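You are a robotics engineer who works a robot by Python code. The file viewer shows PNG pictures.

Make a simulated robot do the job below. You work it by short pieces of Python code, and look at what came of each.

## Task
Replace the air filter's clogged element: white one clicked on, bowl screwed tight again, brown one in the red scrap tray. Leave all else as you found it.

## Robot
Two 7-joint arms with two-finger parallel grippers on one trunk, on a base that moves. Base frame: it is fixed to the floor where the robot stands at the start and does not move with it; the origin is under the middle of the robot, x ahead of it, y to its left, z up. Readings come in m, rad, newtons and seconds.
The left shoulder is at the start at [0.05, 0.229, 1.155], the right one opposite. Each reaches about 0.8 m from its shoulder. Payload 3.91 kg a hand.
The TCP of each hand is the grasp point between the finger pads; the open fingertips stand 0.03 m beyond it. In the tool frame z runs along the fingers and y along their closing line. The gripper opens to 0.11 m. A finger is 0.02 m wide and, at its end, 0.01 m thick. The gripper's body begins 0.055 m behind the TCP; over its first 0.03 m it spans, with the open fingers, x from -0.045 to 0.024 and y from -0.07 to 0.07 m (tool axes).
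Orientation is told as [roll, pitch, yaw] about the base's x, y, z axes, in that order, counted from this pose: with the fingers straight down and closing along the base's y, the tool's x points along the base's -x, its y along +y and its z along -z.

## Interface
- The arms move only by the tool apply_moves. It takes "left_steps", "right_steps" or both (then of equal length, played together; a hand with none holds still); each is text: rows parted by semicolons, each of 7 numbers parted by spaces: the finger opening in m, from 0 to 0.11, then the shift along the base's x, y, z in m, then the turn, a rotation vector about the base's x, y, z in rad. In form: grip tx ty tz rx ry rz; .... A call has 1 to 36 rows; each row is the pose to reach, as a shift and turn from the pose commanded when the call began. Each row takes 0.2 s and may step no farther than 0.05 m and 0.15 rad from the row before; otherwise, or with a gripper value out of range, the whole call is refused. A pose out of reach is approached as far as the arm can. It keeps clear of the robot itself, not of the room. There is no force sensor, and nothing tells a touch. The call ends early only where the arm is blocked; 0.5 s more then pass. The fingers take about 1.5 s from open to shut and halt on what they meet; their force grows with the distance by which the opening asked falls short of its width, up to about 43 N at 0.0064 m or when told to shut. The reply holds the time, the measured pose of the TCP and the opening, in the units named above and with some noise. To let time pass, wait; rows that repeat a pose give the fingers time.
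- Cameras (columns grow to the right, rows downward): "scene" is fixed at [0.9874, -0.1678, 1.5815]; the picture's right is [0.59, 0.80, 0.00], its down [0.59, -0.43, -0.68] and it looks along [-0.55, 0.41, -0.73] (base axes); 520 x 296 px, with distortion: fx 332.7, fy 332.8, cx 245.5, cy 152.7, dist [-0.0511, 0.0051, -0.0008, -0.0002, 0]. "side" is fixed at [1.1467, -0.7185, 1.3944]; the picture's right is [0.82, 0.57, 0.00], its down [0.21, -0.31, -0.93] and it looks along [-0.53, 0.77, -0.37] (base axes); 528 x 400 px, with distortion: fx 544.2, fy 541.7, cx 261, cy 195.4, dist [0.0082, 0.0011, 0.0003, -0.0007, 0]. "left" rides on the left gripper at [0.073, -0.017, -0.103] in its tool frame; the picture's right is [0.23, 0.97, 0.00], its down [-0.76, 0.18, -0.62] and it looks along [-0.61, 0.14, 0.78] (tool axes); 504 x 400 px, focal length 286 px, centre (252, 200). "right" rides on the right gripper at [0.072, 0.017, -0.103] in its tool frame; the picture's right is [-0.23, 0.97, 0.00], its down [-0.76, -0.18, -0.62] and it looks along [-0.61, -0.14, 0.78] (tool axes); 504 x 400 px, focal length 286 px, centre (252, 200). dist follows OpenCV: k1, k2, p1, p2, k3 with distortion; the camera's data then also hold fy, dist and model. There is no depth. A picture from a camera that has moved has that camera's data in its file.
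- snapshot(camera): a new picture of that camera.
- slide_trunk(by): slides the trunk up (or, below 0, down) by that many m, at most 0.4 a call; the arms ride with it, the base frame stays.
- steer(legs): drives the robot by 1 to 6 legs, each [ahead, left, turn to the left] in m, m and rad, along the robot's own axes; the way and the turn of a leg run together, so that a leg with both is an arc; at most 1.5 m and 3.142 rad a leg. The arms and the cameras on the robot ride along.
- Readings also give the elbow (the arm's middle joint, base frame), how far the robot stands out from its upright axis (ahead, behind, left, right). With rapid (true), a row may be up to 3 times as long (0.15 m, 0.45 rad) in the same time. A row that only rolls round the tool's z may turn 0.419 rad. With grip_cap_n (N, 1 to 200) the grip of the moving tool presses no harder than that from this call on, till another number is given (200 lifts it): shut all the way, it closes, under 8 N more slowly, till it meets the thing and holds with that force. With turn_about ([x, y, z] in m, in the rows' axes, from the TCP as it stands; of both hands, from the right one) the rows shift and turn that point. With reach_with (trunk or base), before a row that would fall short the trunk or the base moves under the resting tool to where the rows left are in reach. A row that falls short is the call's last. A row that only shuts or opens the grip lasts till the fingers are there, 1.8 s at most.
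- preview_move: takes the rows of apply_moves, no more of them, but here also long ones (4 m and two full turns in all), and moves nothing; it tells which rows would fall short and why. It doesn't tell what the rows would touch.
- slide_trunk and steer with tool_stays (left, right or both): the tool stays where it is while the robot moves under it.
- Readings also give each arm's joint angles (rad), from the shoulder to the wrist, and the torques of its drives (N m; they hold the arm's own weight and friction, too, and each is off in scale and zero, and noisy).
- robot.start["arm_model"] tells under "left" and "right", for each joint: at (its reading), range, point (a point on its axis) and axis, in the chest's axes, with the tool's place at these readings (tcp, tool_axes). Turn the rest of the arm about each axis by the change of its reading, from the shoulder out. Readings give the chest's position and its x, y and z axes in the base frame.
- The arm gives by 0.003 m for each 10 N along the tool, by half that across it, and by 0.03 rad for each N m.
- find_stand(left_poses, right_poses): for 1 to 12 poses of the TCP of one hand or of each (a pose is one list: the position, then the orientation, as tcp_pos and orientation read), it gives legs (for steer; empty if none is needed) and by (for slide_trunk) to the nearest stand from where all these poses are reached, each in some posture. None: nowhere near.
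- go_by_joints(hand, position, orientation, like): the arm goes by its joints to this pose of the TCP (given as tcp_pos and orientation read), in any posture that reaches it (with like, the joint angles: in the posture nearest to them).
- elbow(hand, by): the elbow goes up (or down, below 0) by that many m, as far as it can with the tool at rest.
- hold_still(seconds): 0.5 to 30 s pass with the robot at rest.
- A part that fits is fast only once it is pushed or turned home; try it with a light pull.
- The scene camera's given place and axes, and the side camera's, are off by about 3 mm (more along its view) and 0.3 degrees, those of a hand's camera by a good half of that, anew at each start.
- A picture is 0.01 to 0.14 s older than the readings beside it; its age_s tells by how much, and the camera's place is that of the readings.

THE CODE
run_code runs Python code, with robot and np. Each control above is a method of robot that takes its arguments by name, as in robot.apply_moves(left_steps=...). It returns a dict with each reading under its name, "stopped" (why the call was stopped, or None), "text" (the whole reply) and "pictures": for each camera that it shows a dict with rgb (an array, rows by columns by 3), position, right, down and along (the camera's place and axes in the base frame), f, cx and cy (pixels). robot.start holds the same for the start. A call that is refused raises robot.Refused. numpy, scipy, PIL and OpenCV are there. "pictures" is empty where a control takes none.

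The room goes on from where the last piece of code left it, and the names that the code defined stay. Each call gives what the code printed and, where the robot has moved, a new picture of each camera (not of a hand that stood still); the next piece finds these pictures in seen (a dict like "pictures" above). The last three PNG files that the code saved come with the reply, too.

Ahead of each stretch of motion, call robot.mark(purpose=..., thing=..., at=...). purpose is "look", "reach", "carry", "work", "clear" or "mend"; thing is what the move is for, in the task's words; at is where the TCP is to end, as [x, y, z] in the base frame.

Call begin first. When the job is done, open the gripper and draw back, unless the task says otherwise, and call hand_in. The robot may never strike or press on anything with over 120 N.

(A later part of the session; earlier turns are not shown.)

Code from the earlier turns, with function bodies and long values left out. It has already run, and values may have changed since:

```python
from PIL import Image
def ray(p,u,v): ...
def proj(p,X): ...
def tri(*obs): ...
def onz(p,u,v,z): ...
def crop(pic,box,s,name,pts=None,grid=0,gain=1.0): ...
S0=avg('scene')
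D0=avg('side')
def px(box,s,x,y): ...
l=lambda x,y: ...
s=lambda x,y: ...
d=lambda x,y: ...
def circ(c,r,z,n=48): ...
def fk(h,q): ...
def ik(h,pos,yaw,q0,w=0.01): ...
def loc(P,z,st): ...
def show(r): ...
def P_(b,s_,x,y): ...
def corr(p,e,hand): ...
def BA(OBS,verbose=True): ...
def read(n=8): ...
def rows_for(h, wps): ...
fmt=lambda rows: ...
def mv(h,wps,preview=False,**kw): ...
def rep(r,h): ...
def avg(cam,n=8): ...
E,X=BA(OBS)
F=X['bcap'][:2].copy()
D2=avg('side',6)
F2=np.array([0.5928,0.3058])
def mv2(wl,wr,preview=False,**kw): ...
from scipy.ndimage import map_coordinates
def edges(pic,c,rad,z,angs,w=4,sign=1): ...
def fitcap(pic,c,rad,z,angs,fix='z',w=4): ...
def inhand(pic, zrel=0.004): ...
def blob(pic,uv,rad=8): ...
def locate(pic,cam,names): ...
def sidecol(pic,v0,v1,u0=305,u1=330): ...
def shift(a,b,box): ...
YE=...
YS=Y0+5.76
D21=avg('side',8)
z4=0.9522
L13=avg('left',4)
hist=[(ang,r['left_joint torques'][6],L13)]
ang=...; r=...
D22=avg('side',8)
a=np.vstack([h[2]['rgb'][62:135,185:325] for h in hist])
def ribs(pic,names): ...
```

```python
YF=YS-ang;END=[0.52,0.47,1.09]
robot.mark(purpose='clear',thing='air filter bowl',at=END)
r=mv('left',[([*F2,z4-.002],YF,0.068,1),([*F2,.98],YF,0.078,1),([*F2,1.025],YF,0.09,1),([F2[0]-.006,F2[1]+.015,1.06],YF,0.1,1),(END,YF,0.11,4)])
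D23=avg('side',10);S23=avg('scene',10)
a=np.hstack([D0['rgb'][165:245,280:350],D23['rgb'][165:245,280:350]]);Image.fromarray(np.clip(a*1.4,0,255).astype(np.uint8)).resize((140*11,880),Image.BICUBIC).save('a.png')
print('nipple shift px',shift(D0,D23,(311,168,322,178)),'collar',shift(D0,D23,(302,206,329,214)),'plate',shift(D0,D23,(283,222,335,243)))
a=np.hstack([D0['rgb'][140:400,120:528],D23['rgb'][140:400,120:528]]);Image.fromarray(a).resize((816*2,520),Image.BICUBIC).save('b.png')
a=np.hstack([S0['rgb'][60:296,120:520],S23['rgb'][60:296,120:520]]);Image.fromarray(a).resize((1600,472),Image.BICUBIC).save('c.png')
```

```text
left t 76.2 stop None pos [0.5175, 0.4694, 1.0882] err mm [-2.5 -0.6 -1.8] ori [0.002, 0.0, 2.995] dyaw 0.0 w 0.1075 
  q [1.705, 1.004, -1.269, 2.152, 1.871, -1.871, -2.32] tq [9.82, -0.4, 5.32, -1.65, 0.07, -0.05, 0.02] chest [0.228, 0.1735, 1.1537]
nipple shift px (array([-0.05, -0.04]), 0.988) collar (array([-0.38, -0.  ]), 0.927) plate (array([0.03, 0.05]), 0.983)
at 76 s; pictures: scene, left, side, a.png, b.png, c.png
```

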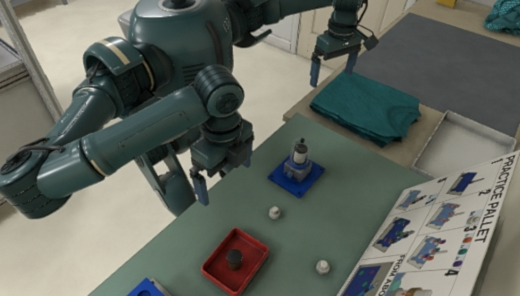

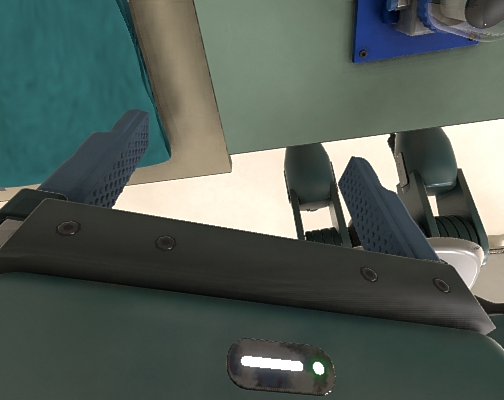

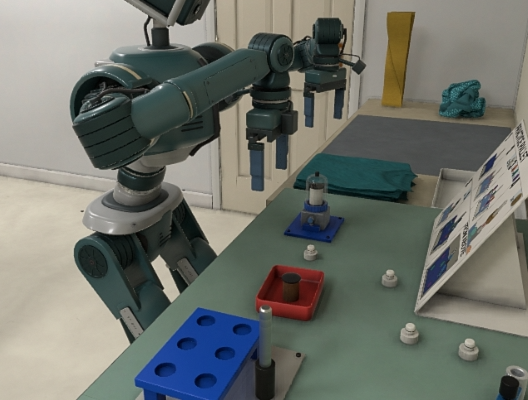

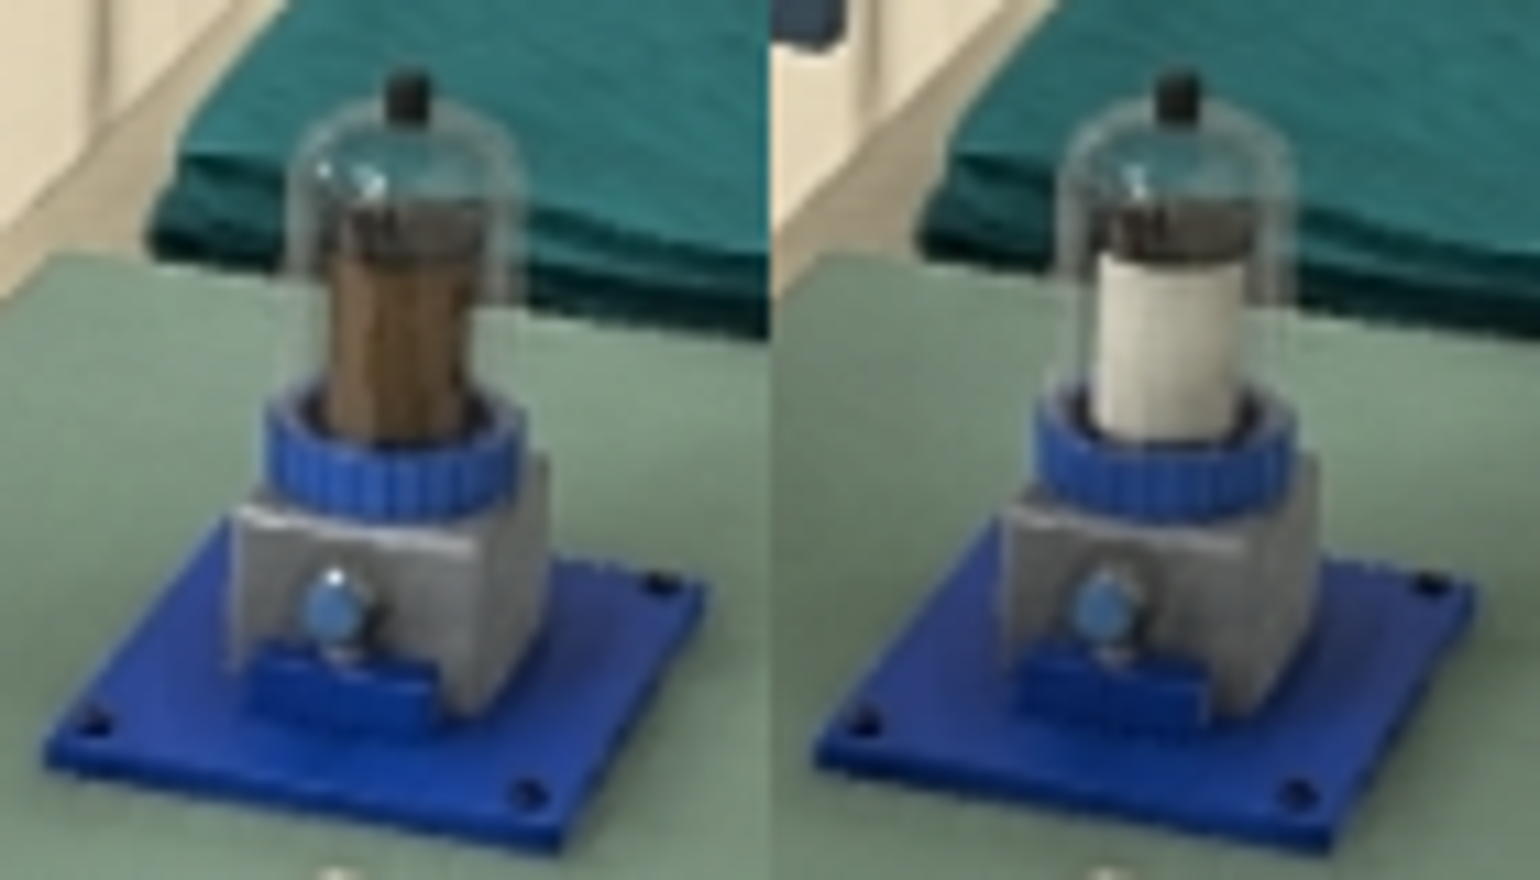

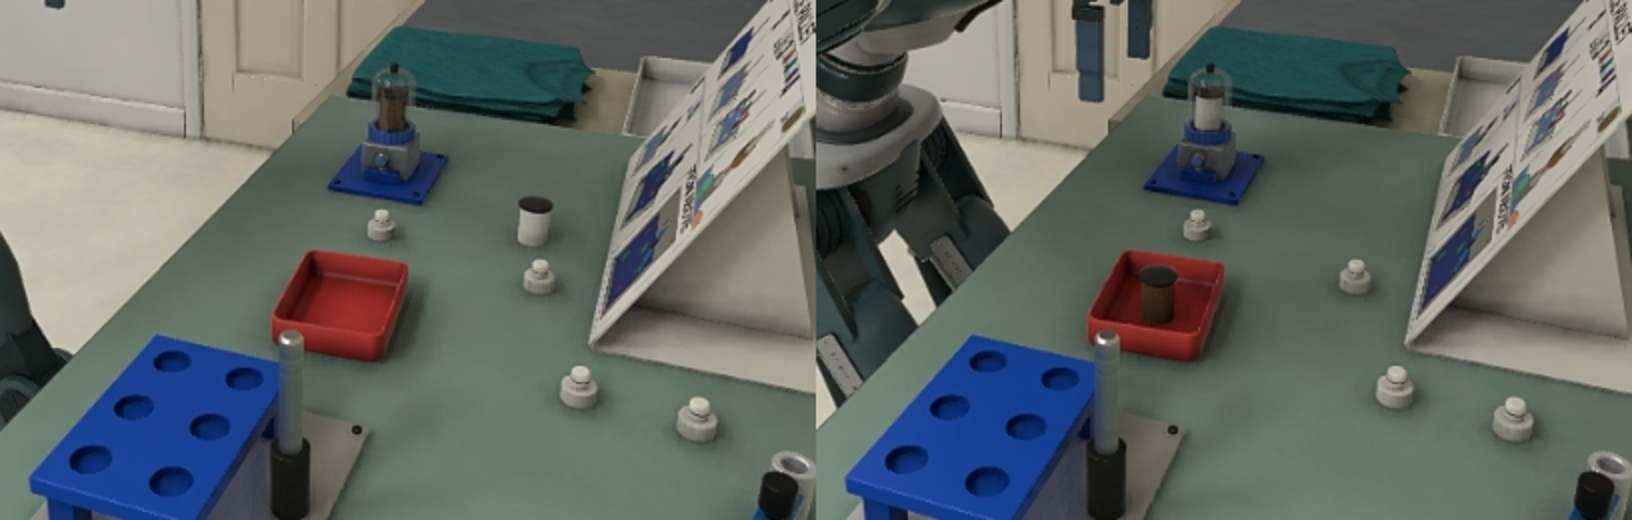

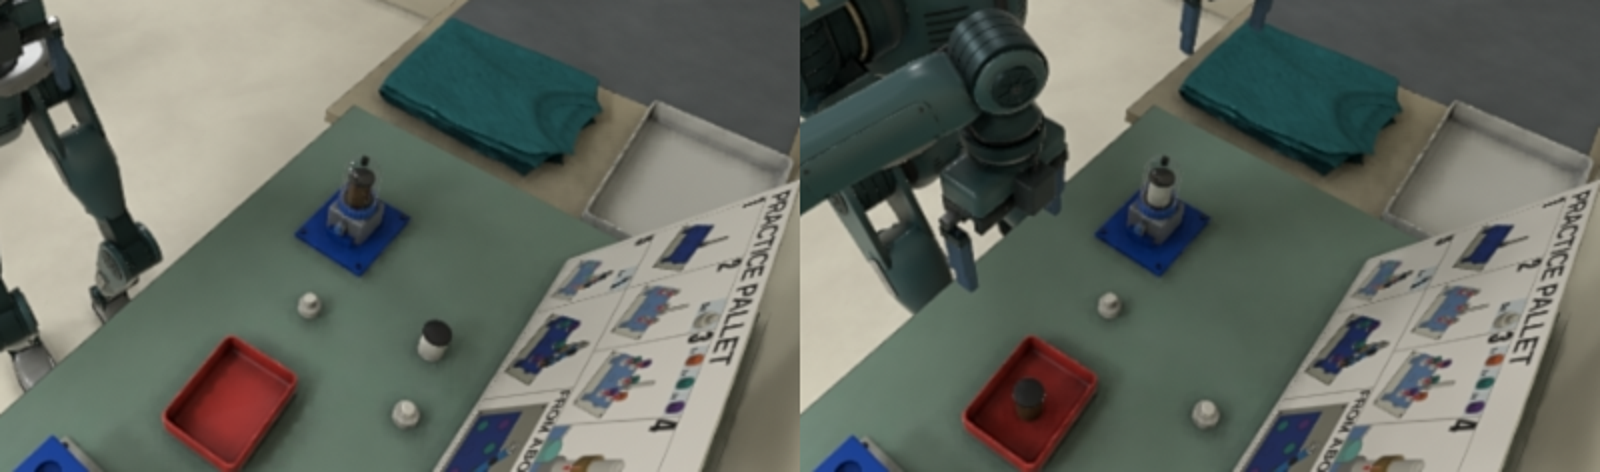

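Request:
hand_in()

```text
Handed in.
```

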